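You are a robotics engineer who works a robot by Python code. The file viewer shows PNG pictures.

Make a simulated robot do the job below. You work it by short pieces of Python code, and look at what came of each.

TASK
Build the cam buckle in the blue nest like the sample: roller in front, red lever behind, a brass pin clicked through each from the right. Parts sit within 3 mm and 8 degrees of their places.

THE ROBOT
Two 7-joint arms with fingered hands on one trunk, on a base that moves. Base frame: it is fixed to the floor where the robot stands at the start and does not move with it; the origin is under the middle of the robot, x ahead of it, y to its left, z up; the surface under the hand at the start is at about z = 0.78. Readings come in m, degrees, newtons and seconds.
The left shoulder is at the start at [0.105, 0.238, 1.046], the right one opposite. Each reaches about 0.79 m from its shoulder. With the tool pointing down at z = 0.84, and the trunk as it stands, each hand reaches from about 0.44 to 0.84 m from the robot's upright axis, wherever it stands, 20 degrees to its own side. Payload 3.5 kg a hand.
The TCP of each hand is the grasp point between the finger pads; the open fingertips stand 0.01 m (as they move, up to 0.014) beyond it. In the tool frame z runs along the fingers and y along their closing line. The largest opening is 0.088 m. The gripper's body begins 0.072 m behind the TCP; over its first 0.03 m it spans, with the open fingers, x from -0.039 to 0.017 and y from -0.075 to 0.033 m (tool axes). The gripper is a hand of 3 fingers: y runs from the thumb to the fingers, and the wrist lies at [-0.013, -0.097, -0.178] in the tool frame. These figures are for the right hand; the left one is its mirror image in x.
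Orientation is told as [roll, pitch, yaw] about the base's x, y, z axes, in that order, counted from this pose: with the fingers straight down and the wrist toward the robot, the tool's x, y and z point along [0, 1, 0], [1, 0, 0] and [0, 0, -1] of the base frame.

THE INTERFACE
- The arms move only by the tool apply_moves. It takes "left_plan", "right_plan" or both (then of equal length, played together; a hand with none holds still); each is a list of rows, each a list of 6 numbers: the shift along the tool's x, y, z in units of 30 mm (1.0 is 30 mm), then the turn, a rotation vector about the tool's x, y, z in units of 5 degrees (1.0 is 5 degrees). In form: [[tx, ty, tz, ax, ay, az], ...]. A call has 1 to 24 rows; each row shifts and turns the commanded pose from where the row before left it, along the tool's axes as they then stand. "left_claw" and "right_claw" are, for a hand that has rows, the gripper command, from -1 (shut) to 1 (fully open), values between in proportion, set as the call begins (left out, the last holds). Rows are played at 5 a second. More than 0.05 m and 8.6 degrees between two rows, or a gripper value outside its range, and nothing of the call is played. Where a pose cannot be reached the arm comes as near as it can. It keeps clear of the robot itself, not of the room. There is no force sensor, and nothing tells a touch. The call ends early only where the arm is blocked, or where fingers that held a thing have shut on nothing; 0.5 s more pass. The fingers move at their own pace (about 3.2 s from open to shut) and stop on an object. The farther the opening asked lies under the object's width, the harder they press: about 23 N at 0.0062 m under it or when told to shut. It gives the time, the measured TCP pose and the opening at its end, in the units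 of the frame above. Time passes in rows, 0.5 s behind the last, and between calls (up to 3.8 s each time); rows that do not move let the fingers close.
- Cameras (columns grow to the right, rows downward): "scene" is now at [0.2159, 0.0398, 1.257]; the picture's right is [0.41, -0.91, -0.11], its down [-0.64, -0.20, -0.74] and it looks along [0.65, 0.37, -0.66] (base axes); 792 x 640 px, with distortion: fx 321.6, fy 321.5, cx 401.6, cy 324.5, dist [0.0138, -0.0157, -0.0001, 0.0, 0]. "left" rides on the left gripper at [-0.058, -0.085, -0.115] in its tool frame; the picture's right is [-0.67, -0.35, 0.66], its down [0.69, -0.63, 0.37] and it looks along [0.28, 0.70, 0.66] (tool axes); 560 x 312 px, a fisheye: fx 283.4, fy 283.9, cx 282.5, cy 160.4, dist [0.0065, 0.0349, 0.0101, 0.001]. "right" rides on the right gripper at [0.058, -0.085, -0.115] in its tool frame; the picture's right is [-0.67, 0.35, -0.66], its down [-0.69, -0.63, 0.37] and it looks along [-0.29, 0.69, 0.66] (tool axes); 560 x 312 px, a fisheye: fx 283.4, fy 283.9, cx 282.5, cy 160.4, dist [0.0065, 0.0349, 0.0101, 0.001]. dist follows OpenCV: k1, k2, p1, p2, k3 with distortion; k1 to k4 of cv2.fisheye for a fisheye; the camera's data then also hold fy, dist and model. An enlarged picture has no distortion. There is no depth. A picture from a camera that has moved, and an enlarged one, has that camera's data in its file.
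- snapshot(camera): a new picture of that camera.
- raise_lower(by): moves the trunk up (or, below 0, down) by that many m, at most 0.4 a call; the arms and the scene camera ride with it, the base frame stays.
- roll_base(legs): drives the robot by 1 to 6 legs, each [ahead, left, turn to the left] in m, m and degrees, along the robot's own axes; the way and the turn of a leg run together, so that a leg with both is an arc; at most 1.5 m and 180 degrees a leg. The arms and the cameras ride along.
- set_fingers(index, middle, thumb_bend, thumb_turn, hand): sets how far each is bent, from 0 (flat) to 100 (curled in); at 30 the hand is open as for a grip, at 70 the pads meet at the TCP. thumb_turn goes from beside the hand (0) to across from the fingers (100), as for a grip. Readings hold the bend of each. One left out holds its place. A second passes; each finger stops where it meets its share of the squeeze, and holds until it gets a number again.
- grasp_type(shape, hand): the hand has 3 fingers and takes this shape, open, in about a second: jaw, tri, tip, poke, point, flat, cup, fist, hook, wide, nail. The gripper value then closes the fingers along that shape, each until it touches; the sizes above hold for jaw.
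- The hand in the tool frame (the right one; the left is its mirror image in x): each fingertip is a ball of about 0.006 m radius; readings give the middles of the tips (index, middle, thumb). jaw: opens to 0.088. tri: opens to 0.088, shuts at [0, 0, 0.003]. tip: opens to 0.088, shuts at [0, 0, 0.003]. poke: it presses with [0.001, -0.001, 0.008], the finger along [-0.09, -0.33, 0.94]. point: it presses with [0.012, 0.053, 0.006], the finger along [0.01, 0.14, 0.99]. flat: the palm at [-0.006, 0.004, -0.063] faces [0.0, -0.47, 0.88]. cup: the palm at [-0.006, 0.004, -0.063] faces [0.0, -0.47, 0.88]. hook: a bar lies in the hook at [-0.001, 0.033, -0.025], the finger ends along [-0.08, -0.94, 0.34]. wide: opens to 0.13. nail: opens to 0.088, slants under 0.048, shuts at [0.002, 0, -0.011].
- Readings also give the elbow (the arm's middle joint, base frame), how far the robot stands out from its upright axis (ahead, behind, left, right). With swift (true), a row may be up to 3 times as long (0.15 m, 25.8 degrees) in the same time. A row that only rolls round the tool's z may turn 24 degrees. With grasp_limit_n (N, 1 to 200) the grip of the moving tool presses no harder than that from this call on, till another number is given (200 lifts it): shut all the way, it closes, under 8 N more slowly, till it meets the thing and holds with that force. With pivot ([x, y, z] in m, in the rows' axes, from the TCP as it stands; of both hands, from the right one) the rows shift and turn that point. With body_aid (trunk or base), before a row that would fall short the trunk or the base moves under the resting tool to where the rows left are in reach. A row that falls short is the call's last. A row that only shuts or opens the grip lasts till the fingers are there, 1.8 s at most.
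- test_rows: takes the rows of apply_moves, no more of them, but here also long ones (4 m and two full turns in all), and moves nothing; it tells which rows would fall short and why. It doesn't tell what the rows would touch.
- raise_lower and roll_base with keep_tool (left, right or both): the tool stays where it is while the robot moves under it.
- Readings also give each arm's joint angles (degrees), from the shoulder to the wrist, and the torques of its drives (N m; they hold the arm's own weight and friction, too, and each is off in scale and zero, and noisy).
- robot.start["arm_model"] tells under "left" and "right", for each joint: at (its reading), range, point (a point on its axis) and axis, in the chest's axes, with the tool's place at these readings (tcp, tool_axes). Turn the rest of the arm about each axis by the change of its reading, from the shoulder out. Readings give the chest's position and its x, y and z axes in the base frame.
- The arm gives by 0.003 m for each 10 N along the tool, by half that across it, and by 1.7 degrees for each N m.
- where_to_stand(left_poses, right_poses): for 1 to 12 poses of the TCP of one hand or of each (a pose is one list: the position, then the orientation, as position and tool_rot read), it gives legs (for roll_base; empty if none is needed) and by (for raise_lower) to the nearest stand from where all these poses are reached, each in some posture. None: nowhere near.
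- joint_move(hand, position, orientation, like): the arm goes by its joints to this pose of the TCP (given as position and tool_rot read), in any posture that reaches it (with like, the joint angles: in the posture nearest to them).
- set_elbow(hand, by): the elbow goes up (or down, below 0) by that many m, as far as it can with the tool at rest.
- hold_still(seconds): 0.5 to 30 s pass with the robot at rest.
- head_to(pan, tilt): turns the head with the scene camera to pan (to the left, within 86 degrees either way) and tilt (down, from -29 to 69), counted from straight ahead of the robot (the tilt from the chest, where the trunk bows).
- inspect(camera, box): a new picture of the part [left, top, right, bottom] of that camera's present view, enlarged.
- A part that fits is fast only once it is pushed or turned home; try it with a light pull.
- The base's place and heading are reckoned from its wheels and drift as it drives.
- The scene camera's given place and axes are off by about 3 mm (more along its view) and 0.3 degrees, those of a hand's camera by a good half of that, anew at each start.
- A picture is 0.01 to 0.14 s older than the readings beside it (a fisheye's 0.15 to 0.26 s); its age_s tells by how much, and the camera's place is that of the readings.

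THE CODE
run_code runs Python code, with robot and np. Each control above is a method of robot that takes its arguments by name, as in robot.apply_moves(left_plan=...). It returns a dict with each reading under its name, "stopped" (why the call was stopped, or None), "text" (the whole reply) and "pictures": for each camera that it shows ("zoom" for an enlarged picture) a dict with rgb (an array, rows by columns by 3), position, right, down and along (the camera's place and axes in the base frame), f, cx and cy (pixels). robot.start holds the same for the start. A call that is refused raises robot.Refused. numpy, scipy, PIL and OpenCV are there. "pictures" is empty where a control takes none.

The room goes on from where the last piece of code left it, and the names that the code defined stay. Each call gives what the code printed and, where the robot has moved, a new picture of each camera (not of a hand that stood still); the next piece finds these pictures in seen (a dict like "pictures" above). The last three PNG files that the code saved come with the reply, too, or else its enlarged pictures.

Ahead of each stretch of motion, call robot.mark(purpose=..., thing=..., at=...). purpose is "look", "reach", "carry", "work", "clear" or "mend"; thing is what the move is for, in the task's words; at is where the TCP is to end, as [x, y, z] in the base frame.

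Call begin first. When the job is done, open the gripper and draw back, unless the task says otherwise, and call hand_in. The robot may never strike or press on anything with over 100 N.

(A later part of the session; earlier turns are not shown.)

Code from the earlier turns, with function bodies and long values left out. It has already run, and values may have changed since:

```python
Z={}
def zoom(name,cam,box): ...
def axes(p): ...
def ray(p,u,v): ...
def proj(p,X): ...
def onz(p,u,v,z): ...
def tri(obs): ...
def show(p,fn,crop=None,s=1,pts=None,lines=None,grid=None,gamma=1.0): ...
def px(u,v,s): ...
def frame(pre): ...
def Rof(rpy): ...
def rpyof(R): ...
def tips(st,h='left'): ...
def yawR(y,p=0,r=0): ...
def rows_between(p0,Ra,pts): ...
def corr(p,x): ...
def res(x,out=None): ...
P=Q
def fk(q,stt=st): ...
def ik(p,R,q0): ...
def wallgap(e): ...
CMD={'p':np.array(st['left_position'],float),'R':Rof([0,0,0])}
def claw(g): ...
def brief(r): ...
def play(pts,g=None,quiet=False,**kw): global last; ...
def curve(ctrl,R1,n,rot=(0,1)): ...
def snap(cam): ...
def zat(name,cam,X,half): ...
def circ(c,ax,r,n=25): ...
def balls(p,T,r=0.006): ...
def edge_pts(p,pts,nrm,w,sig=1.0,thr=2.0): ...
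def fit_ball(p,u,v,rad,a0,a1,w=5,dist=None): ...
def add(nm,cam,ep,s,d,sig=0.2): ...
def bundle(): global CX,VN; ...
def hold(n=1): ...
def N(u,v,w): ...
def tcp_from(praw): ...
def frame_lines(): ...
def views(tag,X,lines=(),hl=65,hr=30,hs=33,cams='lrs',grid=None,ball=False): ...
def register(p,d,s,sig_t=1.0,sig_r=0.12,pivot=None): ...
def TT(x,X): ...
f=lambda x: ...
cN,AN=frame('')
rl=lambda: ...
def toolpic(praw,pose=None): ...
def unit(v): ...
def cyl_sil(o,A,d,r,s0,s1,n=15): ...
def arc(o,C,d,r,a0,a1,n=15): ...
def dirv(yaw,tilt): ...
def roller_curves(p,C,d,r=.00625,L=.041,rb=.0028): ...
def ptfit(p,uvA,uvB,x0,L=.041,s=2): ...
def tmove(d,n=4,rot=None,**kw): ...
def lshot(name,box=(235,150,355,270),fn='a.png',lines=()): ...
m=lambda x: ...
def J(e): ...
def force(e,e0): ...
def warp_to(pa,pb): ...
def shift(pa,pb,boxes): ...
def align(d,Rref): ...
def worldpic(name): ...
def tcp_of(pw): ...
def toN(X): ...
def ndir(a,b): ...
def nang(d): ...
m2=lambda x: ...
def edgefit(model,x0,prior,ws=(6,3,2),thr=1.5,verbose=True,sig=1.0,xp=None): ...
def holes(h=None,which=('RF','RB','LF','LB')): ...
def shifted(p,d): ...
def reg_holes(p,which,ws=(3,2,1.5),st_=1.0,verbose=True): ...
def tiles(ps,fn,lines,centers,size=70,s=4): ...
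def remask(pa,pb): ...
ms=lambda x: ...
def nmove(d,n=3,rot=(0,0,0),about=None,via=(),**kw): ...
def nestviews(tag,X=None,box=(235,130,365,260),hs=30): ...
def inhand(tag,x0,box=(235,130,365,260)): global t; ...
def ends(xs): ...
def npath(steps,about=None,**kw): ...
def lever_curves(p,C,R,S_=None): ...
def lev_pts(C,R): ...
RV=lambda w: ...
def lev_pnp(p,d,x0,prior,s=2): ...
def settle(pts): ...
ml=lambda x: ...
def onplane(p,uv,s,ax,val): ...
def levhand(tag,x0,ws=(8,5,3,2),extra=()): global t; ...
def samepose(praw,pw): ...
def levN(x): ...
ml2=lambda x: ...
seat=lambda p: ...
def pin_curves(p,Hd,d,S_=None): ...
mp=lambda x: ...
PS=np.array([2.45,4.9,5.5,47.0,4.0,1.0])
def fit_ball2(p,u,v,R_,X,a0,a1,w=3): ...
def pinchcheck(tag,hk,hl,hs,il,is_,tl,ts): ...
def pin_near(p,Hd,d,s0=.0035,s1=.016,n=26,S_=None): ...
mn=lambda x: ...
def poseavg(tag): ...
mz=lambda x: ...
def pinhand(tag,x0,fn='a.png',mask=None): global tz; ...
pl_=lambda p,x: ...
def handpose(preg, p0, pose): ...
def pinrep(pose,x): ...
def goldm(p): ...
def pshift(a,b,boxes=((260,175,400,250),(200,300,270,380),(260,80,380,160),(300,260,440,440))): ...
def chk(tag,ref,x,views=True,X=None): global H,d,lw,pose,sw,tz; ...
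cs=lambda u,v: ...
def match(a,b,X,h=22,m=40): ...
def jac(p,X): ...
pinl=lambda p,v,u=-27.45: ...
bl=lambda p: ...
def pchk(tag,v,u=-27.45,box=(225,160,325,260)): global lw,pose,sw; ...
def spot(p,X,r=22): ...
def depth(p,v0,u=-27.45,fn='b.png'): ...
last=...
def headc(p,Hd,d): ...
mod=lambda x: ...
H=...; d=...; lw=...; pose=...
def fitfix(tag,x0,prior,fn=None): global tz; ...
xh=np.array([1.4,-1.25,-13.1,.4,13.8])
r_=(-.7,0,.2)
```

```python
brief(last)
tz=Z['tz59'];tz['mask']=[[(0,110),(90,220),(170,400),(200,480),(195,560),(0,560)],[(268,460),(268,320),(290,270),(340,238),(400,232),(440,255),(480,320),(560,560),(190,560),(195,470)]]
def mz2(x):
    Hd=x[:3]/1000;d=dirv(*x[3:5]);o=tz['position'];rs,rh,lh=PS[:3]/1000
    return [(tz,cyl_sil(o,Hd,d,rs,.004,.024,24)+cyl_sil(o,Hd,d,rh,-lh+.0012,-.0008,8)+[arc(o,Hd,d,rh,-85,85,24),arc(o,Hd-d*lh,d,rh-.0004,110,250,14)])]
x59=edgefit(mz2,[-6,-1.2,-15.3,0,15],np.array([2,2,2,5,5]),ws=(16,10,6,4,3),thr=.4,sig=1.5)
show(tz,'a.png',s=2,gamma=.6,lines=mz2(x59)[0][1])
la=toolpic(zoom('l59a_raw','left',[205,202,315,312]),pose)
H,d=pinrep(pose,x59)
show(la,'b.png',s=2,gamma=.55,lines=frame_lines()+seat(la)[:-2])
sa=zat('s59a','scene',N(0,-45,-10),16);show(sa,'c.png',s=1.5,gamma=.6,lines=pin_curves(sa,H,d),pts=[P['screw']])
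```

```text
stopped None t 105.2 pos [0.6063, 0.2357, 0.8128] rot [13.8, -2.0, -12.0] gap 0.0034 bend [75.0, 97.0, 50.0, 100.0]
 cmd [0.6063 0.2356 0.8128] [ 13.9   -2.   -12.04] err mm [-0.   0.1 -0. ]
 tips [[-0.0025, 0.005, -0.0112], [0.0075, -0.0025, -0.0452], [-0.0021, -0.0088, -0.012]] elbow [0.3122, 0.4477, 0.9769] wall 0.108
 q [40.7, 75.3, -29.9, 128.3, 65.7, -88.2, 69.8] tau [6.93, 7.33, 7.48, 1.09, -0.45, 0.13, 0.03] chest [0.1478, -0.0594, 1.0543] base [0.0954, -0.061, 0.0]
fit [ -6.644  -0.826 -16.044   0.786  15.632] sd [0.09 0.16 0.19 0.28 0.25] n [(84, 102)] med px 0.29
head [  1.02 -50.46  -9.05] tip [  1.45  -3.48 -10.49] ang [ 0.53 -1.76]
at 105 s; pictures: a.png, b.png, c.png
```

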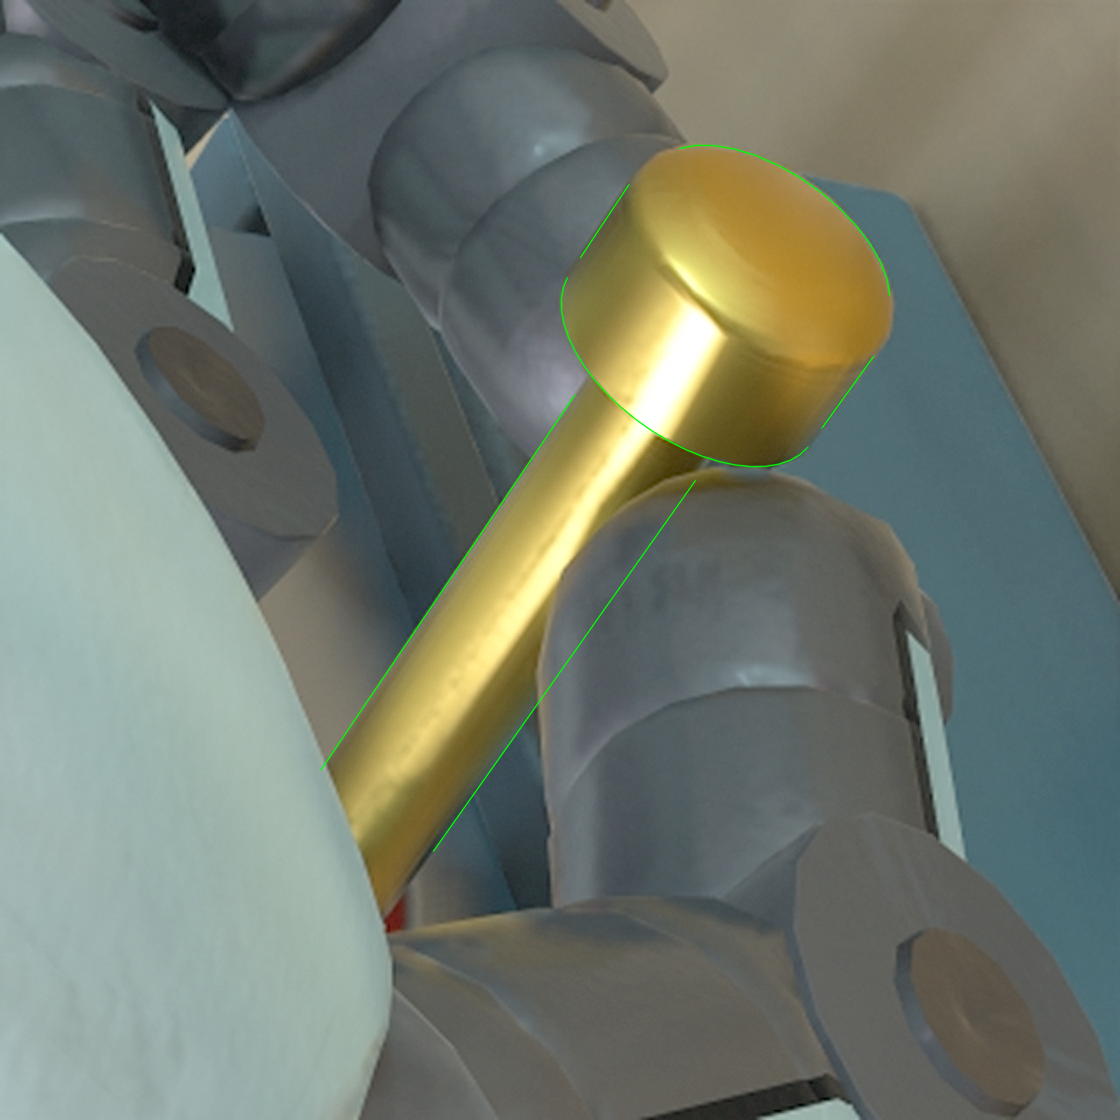

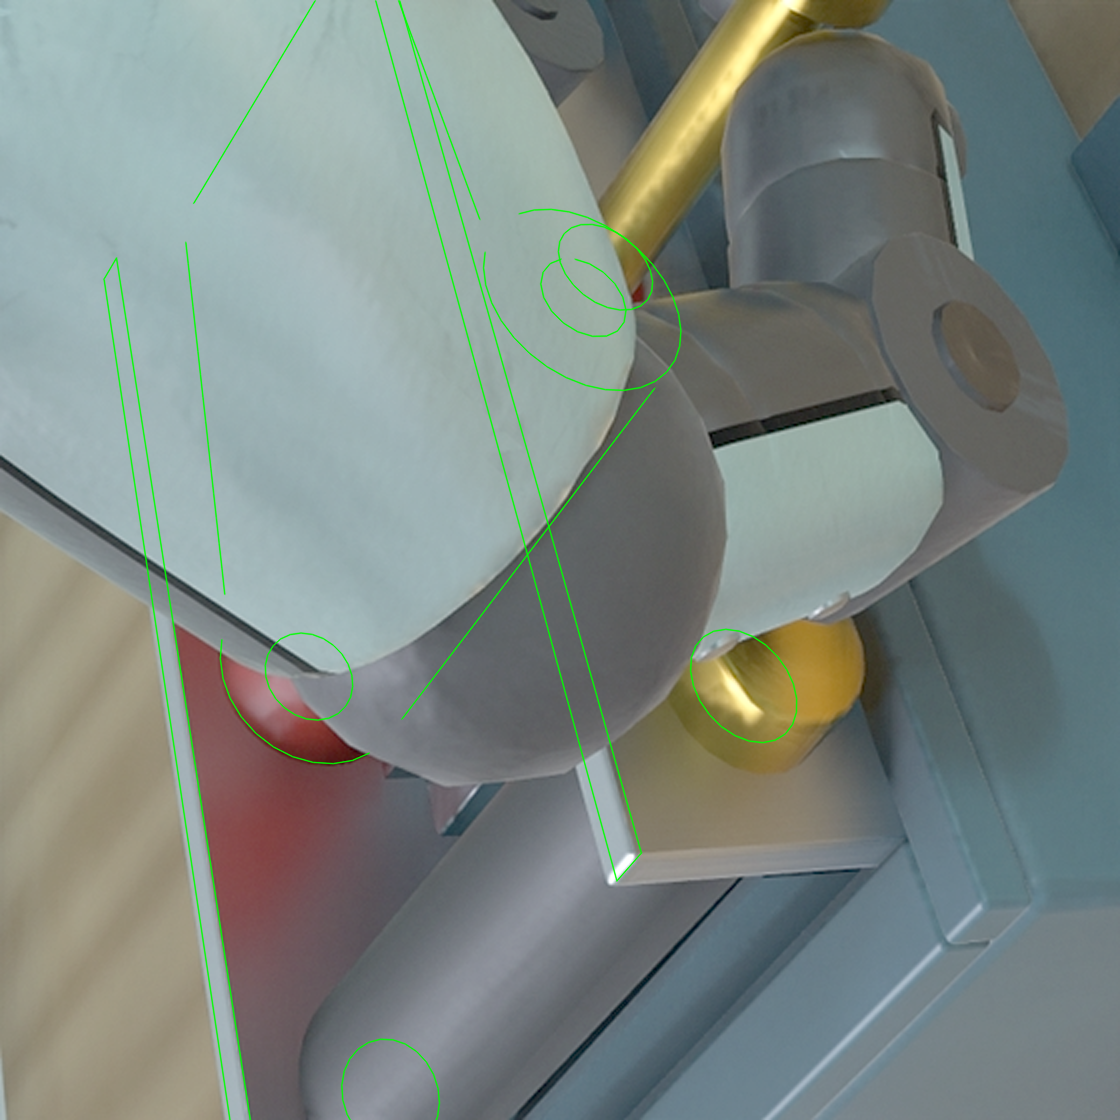

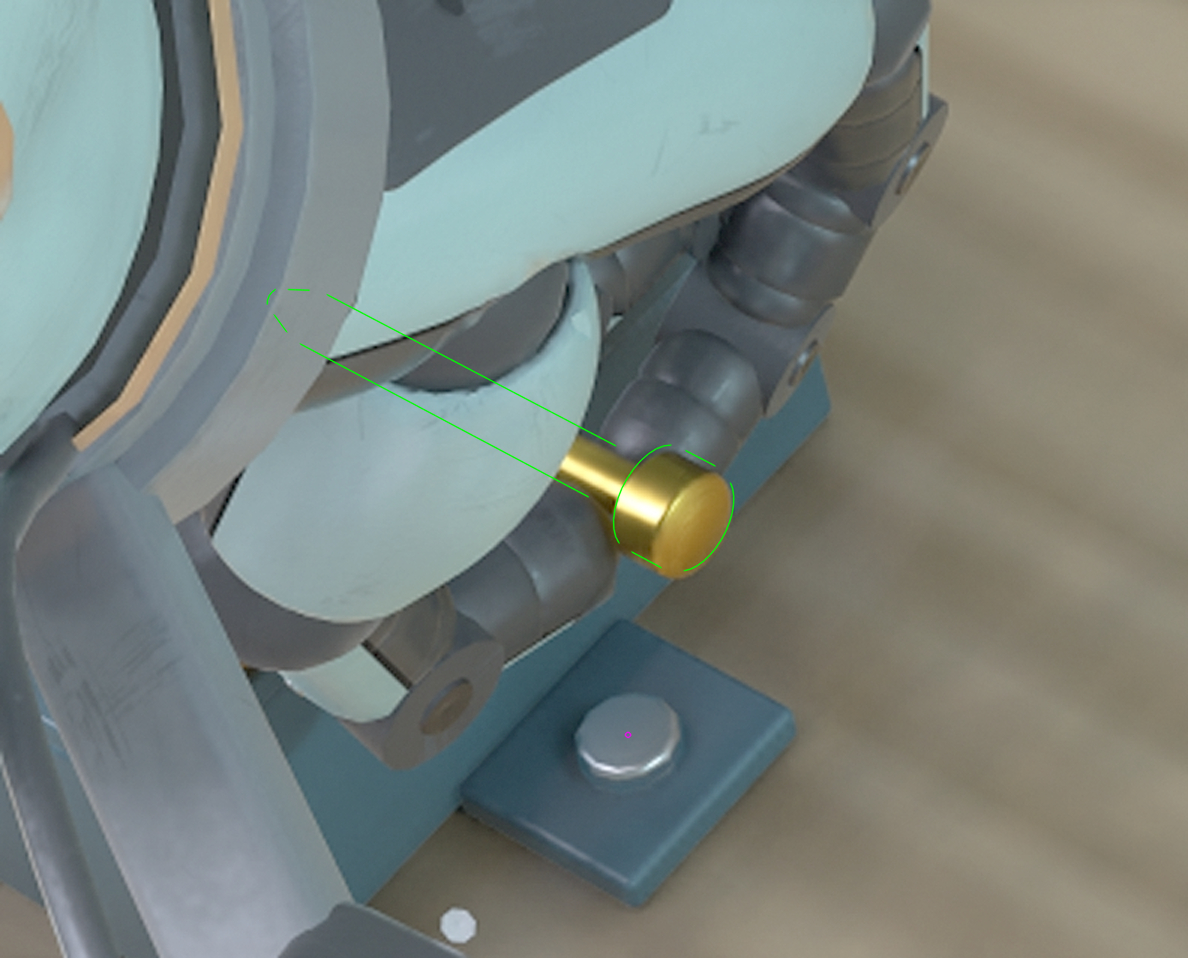

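```python
npath([(0,1.6,-.3),(0,3.2,-.5),(0,4.7,-.5),(0,4.7,-.5)])
mk=tz['mask']
chk('60','59',x59,X=N(-5,-30,0),views=False)
tz['mask']=mk;x60=edgefit(mz2,x59,np.array([2,2,2,5,5]),ws=(24,16,10,6,4,3),thr=.4,sig=1.5);H,d=pinrep(pose,x60)
show(lw,'b.png',s=2,gamma=.7,lines=frame_lines()+pin_curves(lw,H,d)+seat(lw))
```

```text
stopped None t 106.2 pos [0.6082, 0.2412, 0.8114] rot [13.8, -2.0, -12.1] gap 0.0008 bend [76.0, 97.0, 51.0, 100.0]
 cmd [0.6073 0.2402 0.8123] [ 13.9   -2.   -12.04] err mm [ 0.9  1.  -0.9]
 tips [[-0.003, 0.0041, -0.0108], [0.0075, -0.0025, -0.0452], [-0.0023, -0.0079, -0.0126]] elbow [0.308, 0.4501, 0.9793] wall 0.107
 q [39.9, 76.0, -29.3, 127.8, 65.6, -86.8, 68.7] tau [7.05, 7.65, 7.53, 0.46, -0.62, 0.1, 0.0] chest [0.1478, -0.0594, 1.0543] base [0.0954, -0.0611, 0.0]
F [ 1.6  1.  -0.6]
shift px (15 px = 1 mm) head, shaft, index, thumb [(-5, -40, 0.93), (-2, -40, 0.99), (-3, -40, 0.84), (-5, -18, 0.94)]
head [  1.06 -45.35  -9.4 ] tip [  1.53   1.62 -10.86] ang [ 0.58 -1.78]
fit [-3.557  7.195 -4.639 23.969 33.405] sd [0.42 0.41 0.5  4.5  3.91] n [(38, 102)] med px 0.78
head [  9.41 -39.59 -19.45] tip [ 26.11   1.99 -33.63] ang [ 21.87 -18.83]
at 106 s; pictures: scene, left, a.png, b.png
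```

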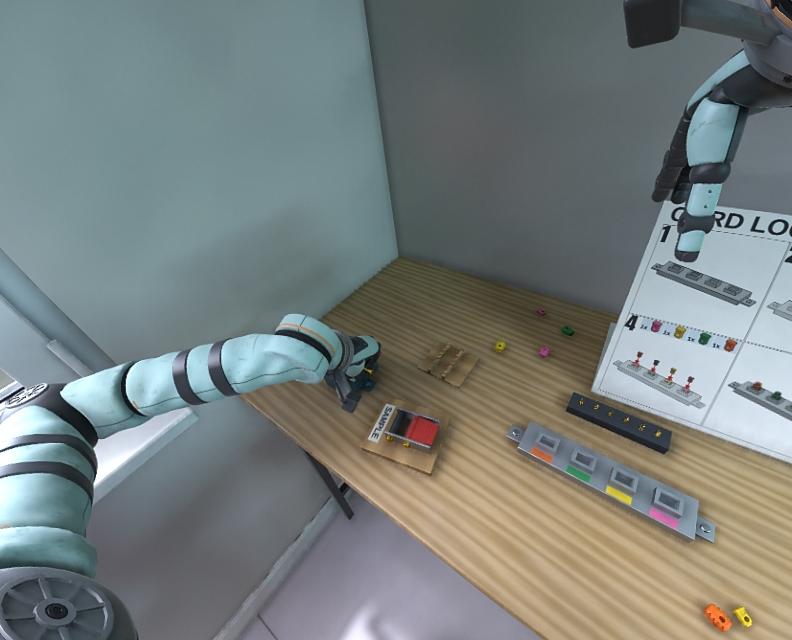

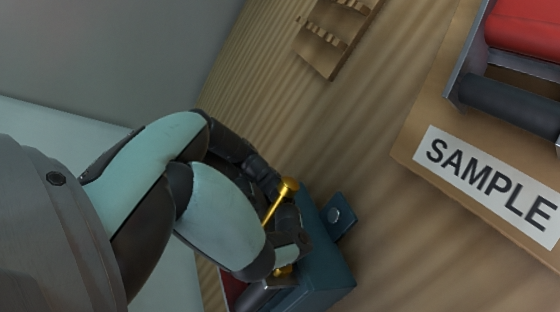

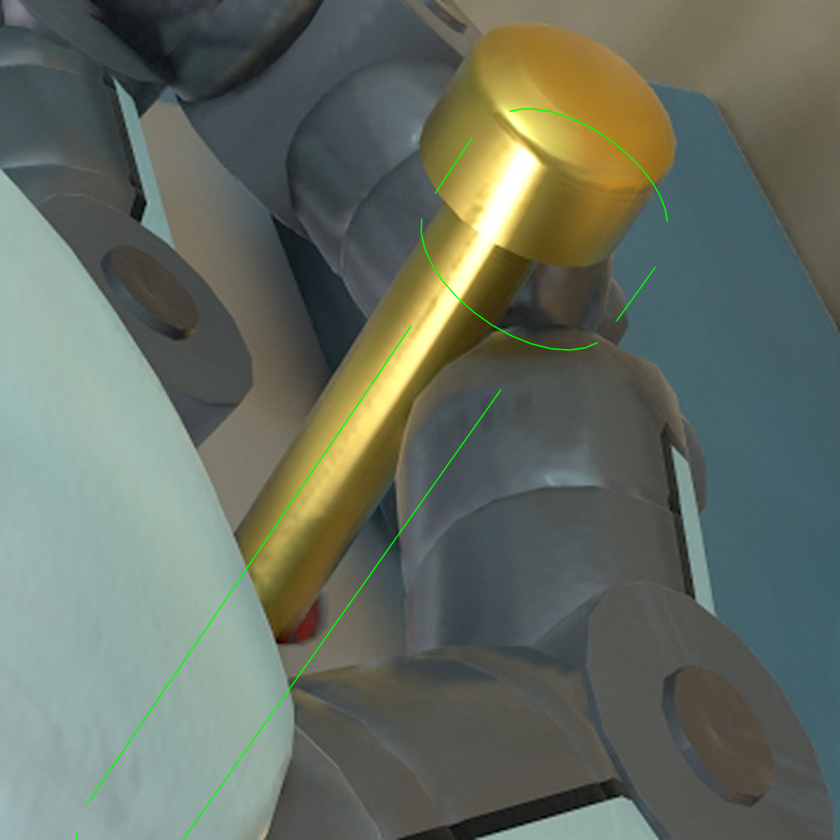

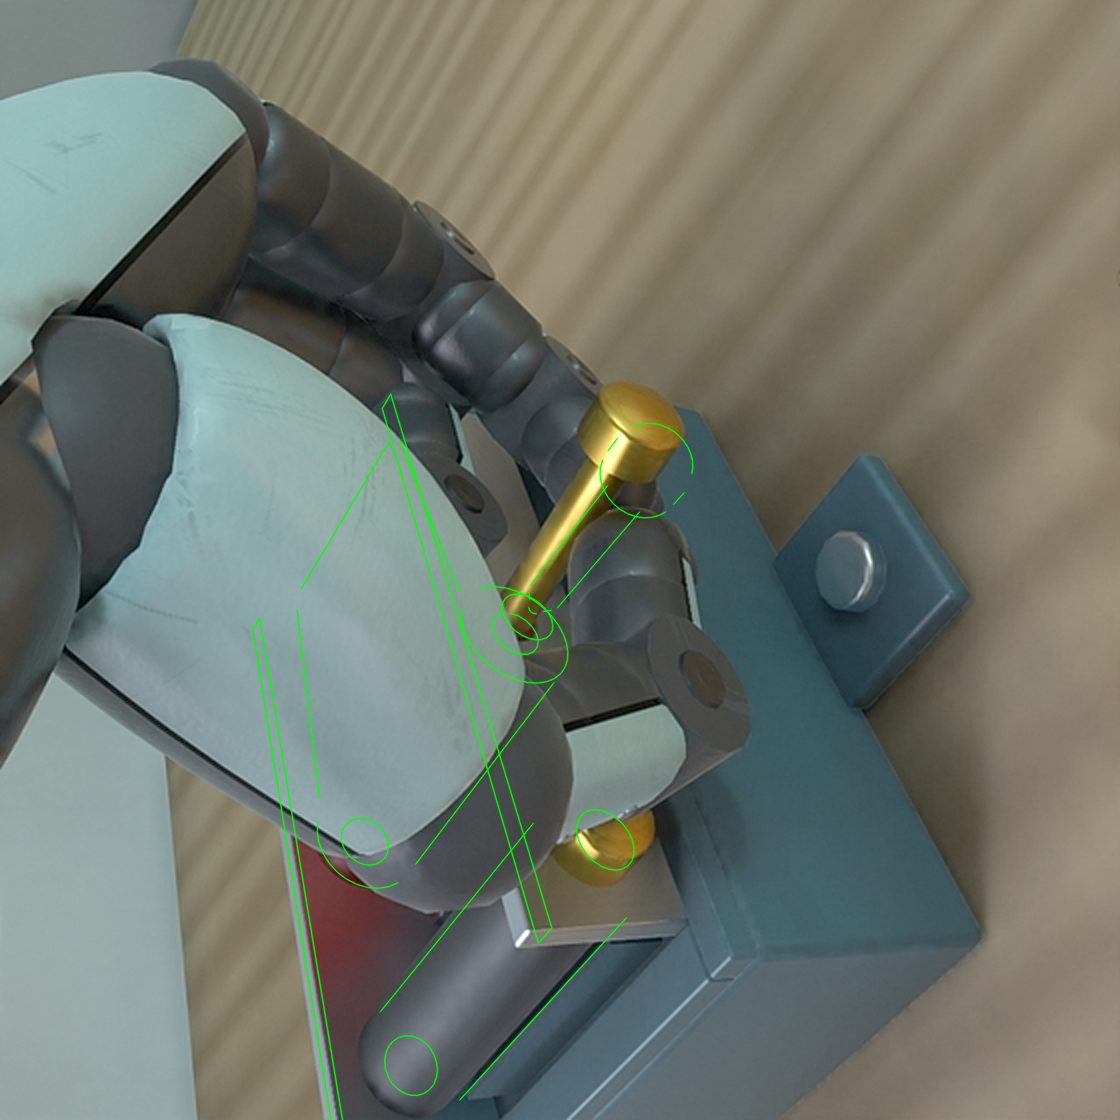

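```python
BALL=np.array([-1.3,2.4,1.5])
tgt=N(.4,-66,-9.8)-CMD['R']@BALL/1000;dd=AN.T@(tgt-CMD['p'])*1000;print(dd)
robot.mark(purpose='reach',thing='brass pin',at=[float(a) for a in tgt])
npath([(0,-.5,0),(0,-1.2,0),(0,-2,0),(0,-3.5,1.5),tuple(dd*[.3,.35,.45]),tuple(dd*[.7,.7,.85]),tuple(dd*[.95,.93,1]),tuple(dd)],g=.019)
lw,sw=nestviews('61',N(-5,-35,0),box=(200,132,380,312),hs=30);pose=tcp_of(lw)
show(lw,'b.png',s=2,gamma=.6,lines=frame_lines()+pinl(lw,-48,.6))
show(sw,'c.png',s=1.5,gamma=.6,lines=frame_lines()+pinl(sw,-48,.6))
```

```text
[ -4.2673 -29.597   14.9064]
stopped None t 108.9 pos [0.5975, 0.2128, 0.8267] rot [13.8, -2.0, -12.0] gap 0.0197 bend [72.0, 93.0, 50.0, 100.0]
 cmd [0.5969 0.2122 0.8272] [ 13.9   -2.   -12.04] err mm [ 0.6  0.6 -0.5]
 tips [[-0.0018, 0.0147, -0.0109], [0.0068, -0.0035, -0.0395], [-0.0017, -0.0162, -0.0119]] elbow [0.3292, 0.4427, 0.9761] wall 0.109
 q [44.8, 73.6, -31.6, 131.8, 69.1, -95.9, 75.9] tau [7.03, 6.85, 7.07, 0.92, -0.36, 0.17, -0.01] chest [0.1479, -0.0595, 1.0543] base [0.0954, -0.061, 0.0]
at 109 s; pictures: scene, left, b.png, c.png
```

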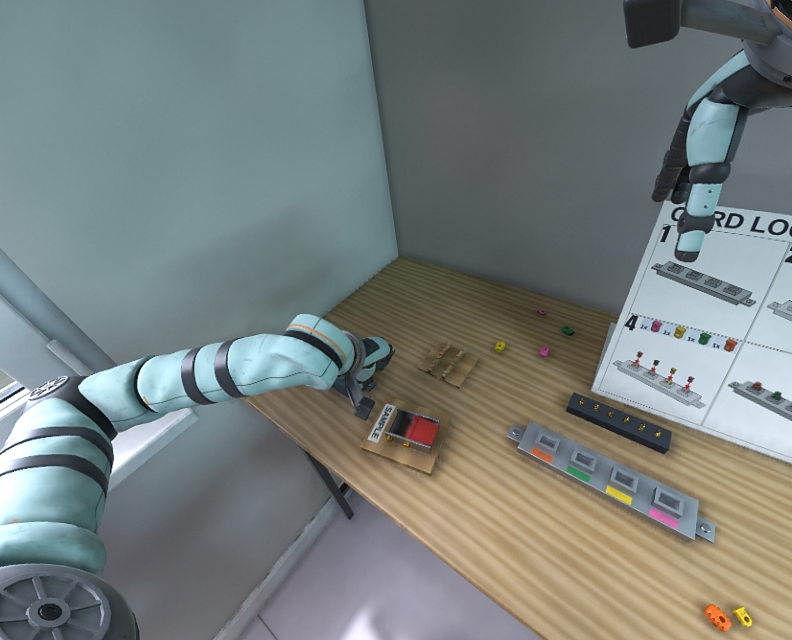

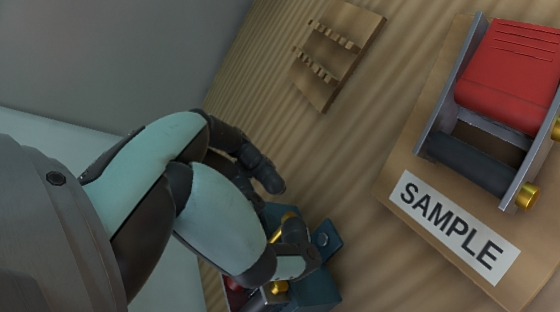

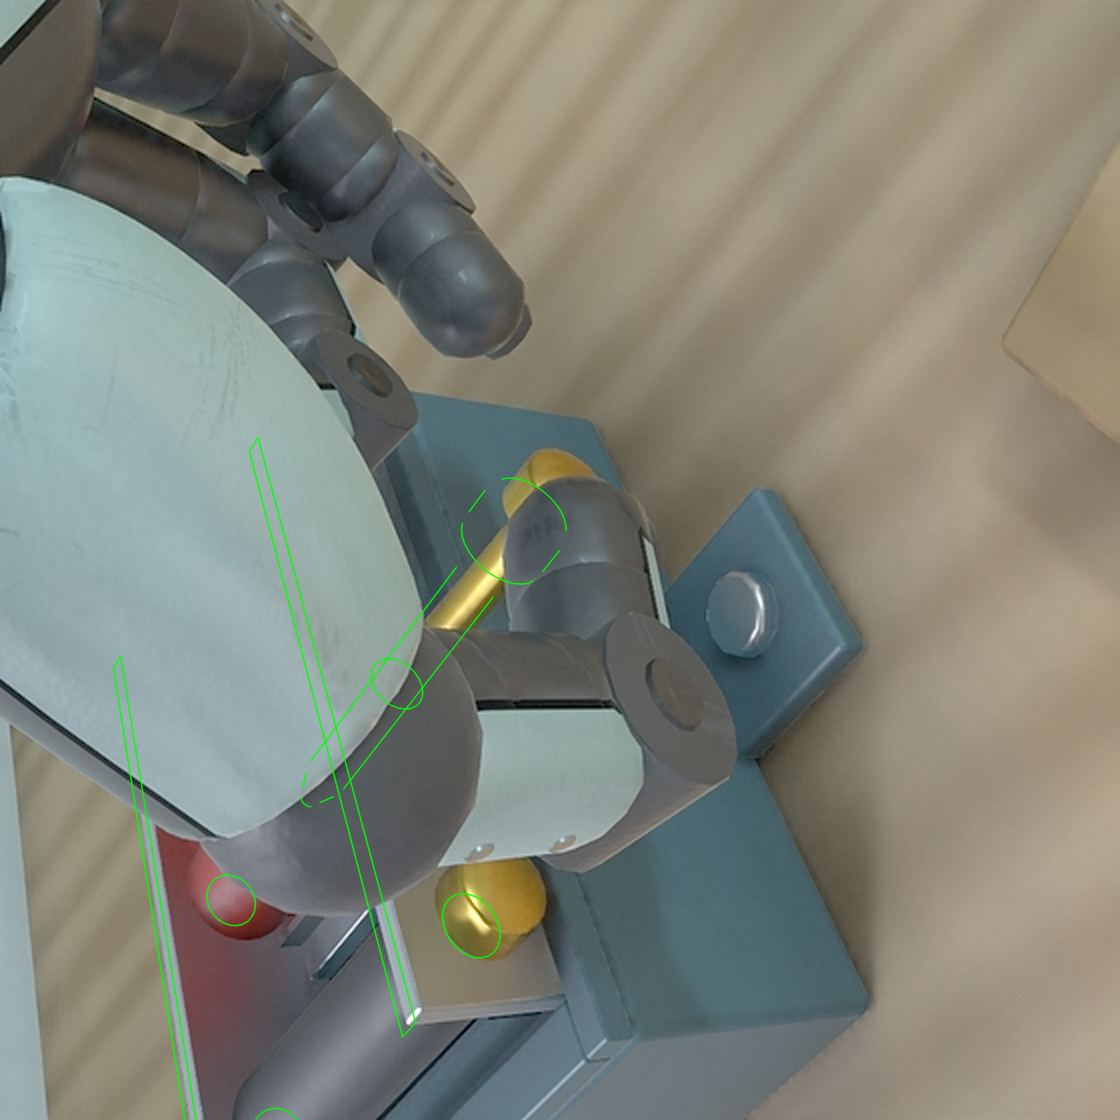

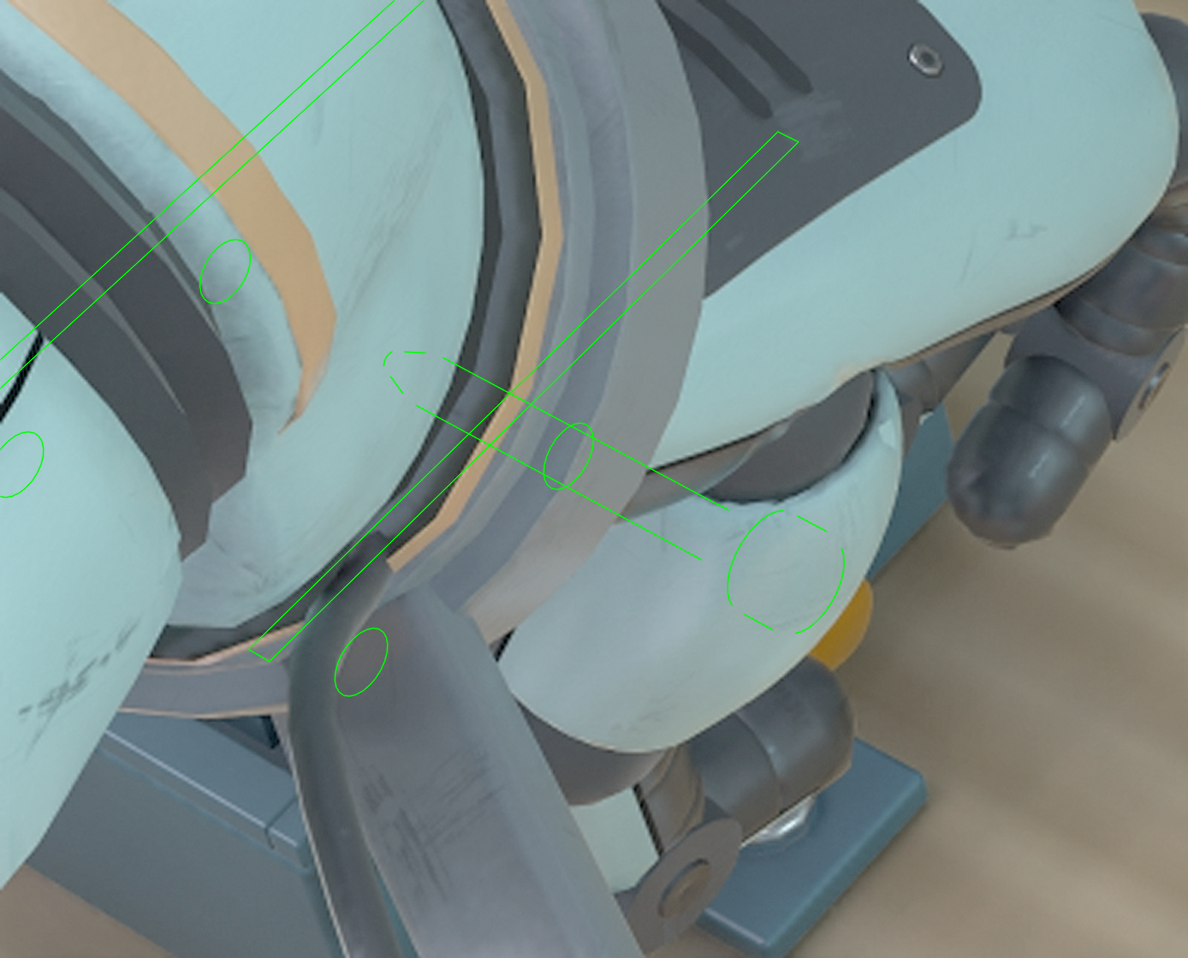

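```python
last=robot.set_fingers(index=70,thumb_turn=25,hand='left');brief(last)
play(hold(2),grasp_limit_n=40);e0=last
lw,sw=nestviews('62',N(-5,-45,0),box=(220,160,360,300),hs=24);pose=tcp_of(lw)
show(lw,'b.png',s=2,gamma=.6,lines=frame_lines()+pinl(lw,-50,.6)+bl(lw)[:1])
show(sw,'c.png',s=1.5,gamma=.6,lines=frame_lines()+pinl(sw,-50,.6)+bl(sw)[:1])
```

```text
stopped None t 110.2 pos [0.5975, 0.2129, 0.8268] rot [13.8, -2.0, -12.1] gap 0.0124 bend [73.0, 93.0, 50.0, 98.0]
 cmd [0.5969 0.2122 0.8272] [ 13.9   -2.   -12.04] err mm [ 0.6  0.7 -0.4]
 tips [[-0.005, 0.0097, -0.008], [0.0068, -0.0035, -0.0395], [-0.0105, -0.0175, -0.0111]] elbow [0.3292, 0.4427, 0.9761] wall 0.109
 q [44.8, 73.6, -31.6, 131.8, 69.1, -95.8, 75.8] tau [6.77, 7.03, 7.02, 0.92, -0.39, 0.12, 0.02] chest [0.1478, -0.0595, 1.0543] base [0.0954, -0.061, 0.0]
stopped None t 111.1 pos [0.5975, 0.2129, 0.8268] rot [13.8, -2.0, -12.1] gap 0.0138 bend [77.0, 93.0, 50.0, 78.0]
 cmd [0.5969 0.2122 0.8272] [ 13.9   -2.   -12.04] err mm [ 0.6  0.7 -0.4]
 tips [[-0.0035, -0.0054, -0.0058], [0.0068, -0.0035, -0.0395], [-0.0278, -0.0183, -0.0157]] elbow [0.3292, 0.4427, 0.9761] wall 0.109
 q [44.8, 73.6, -31.6, 131.8, 69.1, -95.8, 75.8] tau [6.78, 7.19, 7.15, 0.87, -0.4, 0.12, 0.01] chest [0.1478, -0.0595, 1.0543] base [0.0954, -0.061, 0.0]
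at 111 s; pictures: scene, left, b.png, c.png
```

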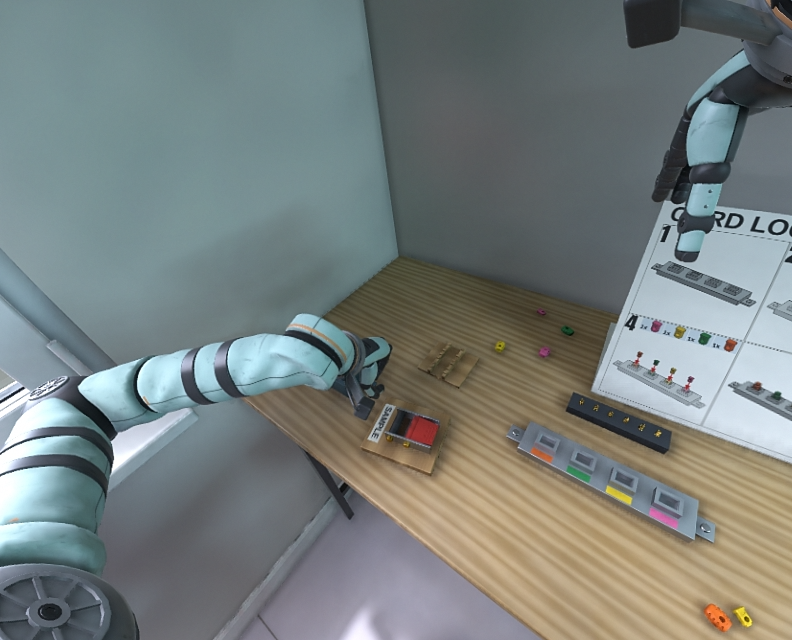

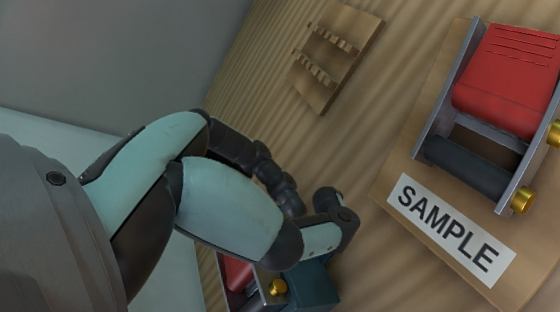

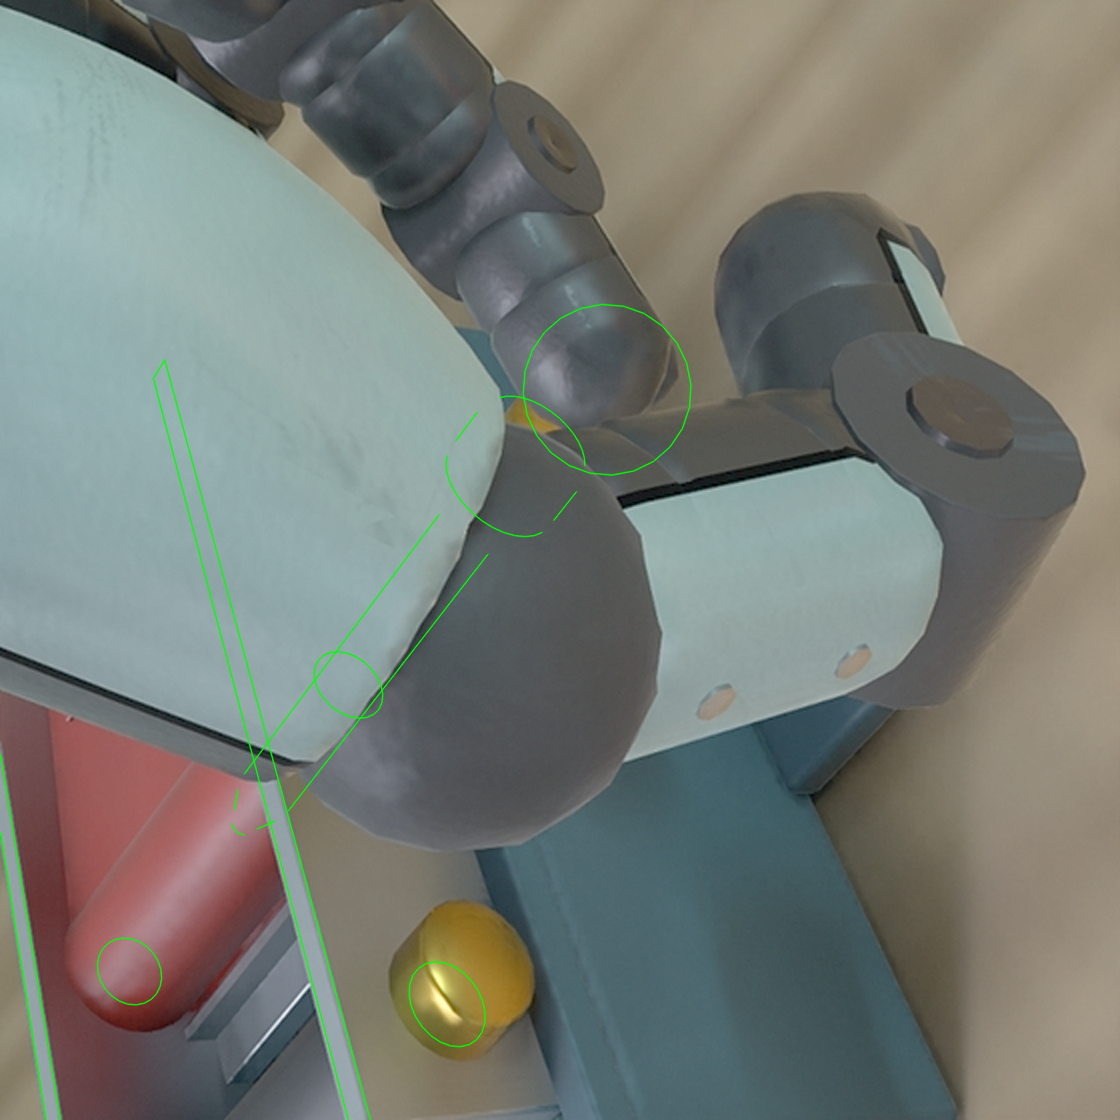

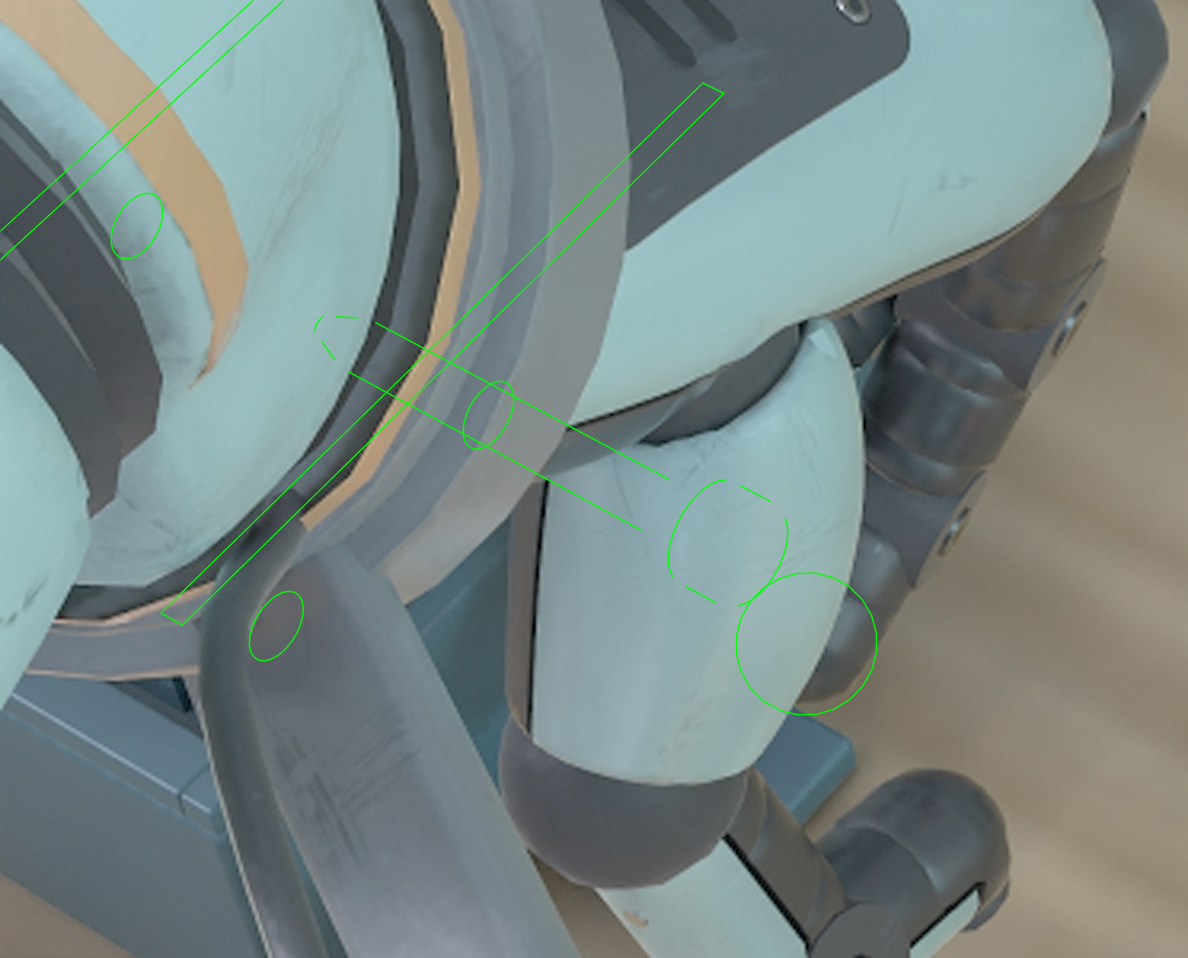

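```python
last=robot.hold_still(seconds=1.6);brief(last);e0=last
lw,sw=nestviews('63',N(-5,-45,0),box=(220,160,360,300),hs=24);pose=tcp_of(lw)
show(lw,'b.png',s=2,gamma=.6,lines=frame_lines()+pinl(lw,-50,.6)+bl(lw)[:1])
show(sw,'c.png',s=1.5,gamma=.6,lines=frame_lines()+pinl(sw,-50,.6)+bl(sw)[:1])
```

```text
stopped None t 112.7 pos [0.5975, 0.2129, 0.8268] rot [13.8, -2.0, -12.1] gap 0.0574 bend [70.0, 93.0, 50.0, 24.0]
 cmd [0.5969 0.2122 0.8272] [ 13.9   -2.   -12.04] err mm [ 0.6  0.7 -0.4]
 tips [[-0.0045, 0.0056, 0.0033], [0.0068, -0.0035, -0.0395], [-0.0612, -0.0069, -0.0413]] elbow [0.3292, 0.4427, 0.9761] wall 0.109
 q [44.8, 73.6, -31.6, 131.8, 69.1, -95.8, 75.8] tau [6.68, 7.13, 7.09, 0.79, -0.4, 0.16, 0.02] chest [0.1478, -0.0595, 1.0543] base [0.0954, -0.061, 0.0]
at 113 s; pictures: scene, left, b.png, c.png
```

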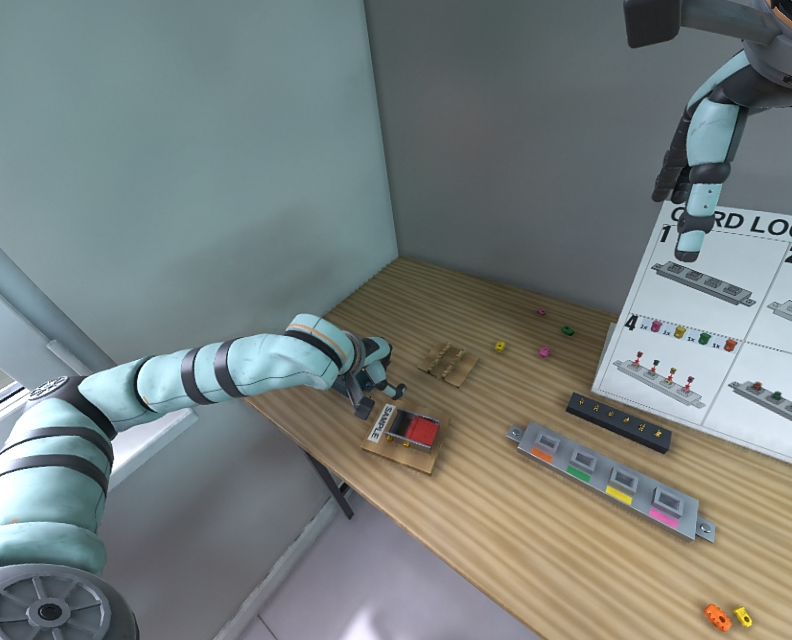

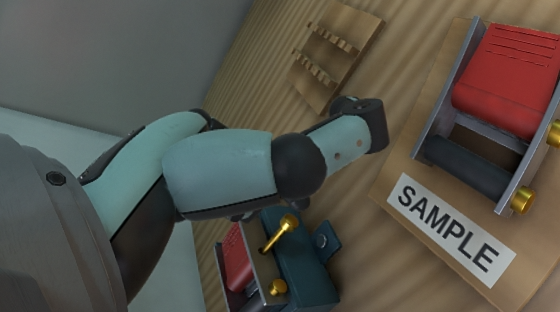

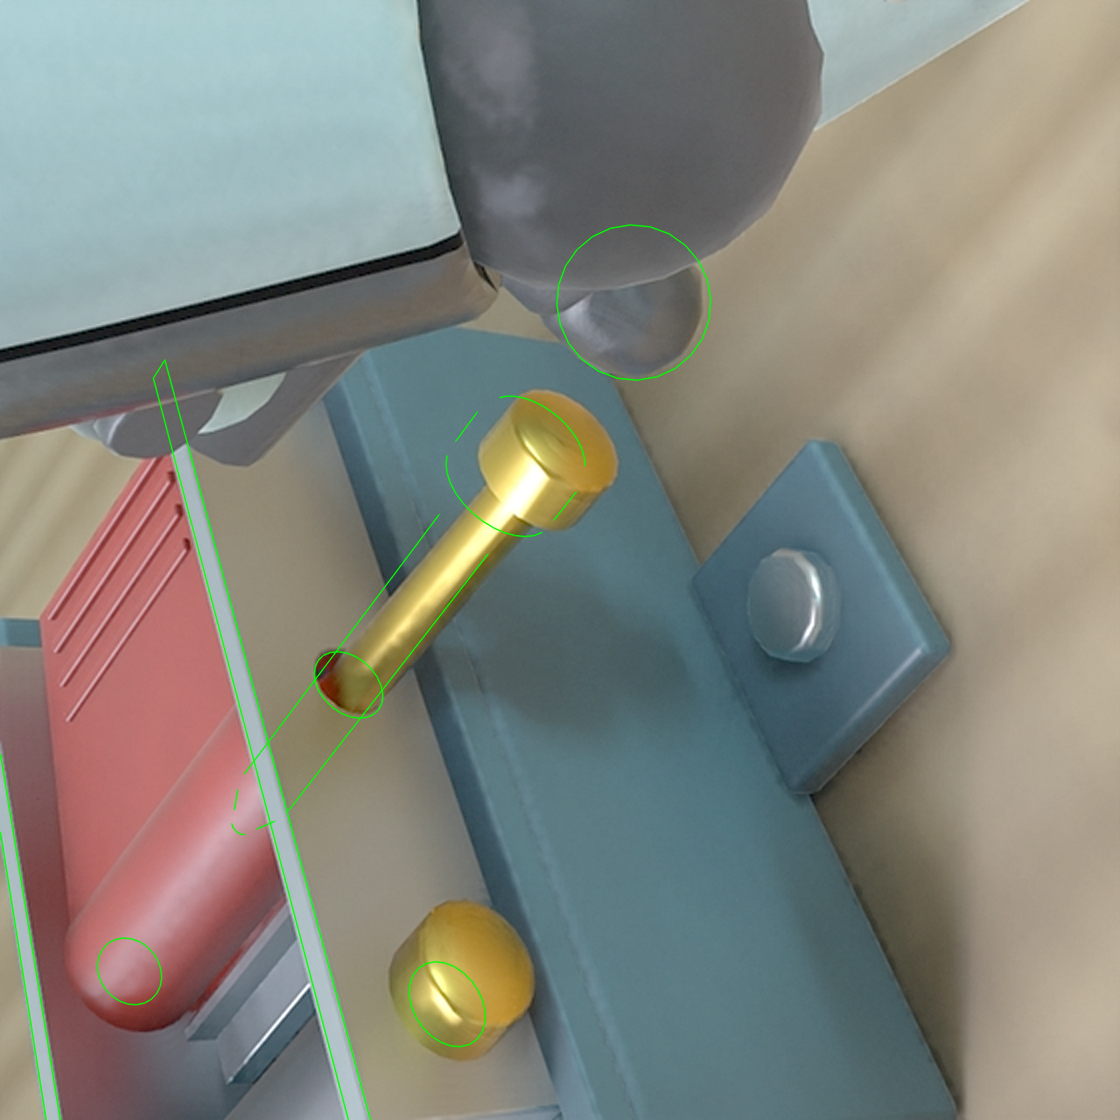

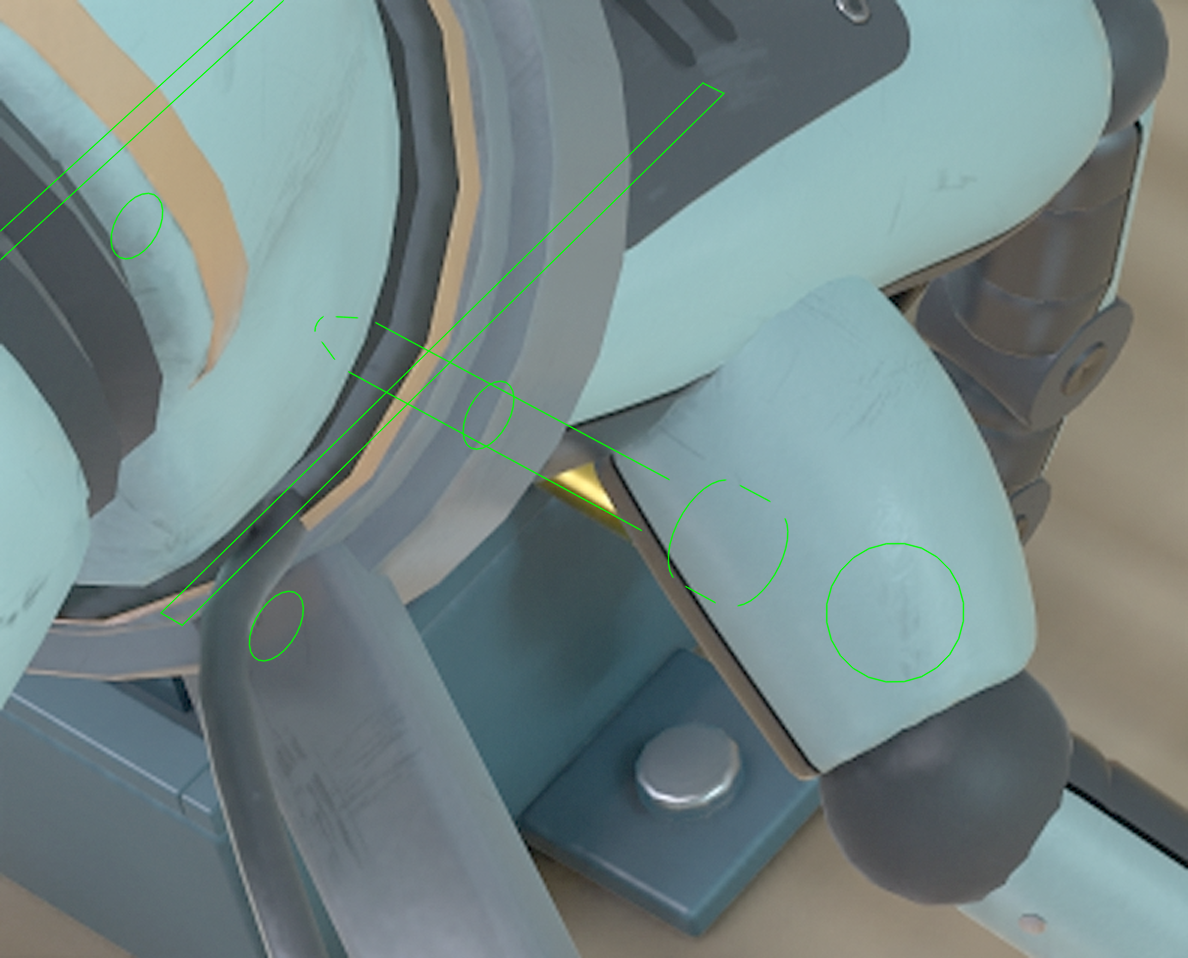

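```python
BALL=np.array([-4.7,5.6,2.6]);b0=toN(CMD['p']+CMD['R']@BALL/1000);print(b0)
robot.mark(purpose='work',thing='brass pin',at=[float(a) for a in N(.3,-31,-10)-CMD['R']@BALL/1000])
way=[(1.6,-66,-11.6),(.4,-63,-11.5),(.3,-61,-11.2),(.3,-59,-10.8),(.3,-57,-10.4),(.3,-55,-10.1),(.3,-55,-10.1)]
npath([tuple(np.array(w)-b0) for w in way])
pchk('64',-45,u=.6,box=(208,182,338,312))
```

```text
[  3.6756 -69.0234 -11.5718]
stopped None t 114.6 pos [0.5951, 0.227, 0.8262] rot [13.7, -2.0, -12.1] gap 0.0584 bend [69.0, 93.0, 50.0, 22.0]
 cmd [0.5965 0.2266 0.8287] [ 13.9   -2.   -12.04] err mm [-1.4  0.4 -2.5]
 tips [[-0.0042, 0.0061, 0.0042], [0.0068, -0.0035, -0.0395], [-0.0608, -0.0069, -0.0422]] elbow [0.3161, 0.4506, 0.9835] wall 0.105
 q [42.3, 76.5, -29.6, 131.5, 69.0, -91.8, 73.1] tau [6.29, 8.67, 7.3, -0.3, -0.73, -0.23, -0.04] chest [0.1478, -0.06, 1.0543] base [0.0954, -0.0611, 0.0]
F [ 0.6  2.5 -0.4] cmd ball [  0.3 -55.  -10.1] tip [-0.0042, 0.0061, 0.0042]
at 115 s; pictures: scene, left, b.png
```

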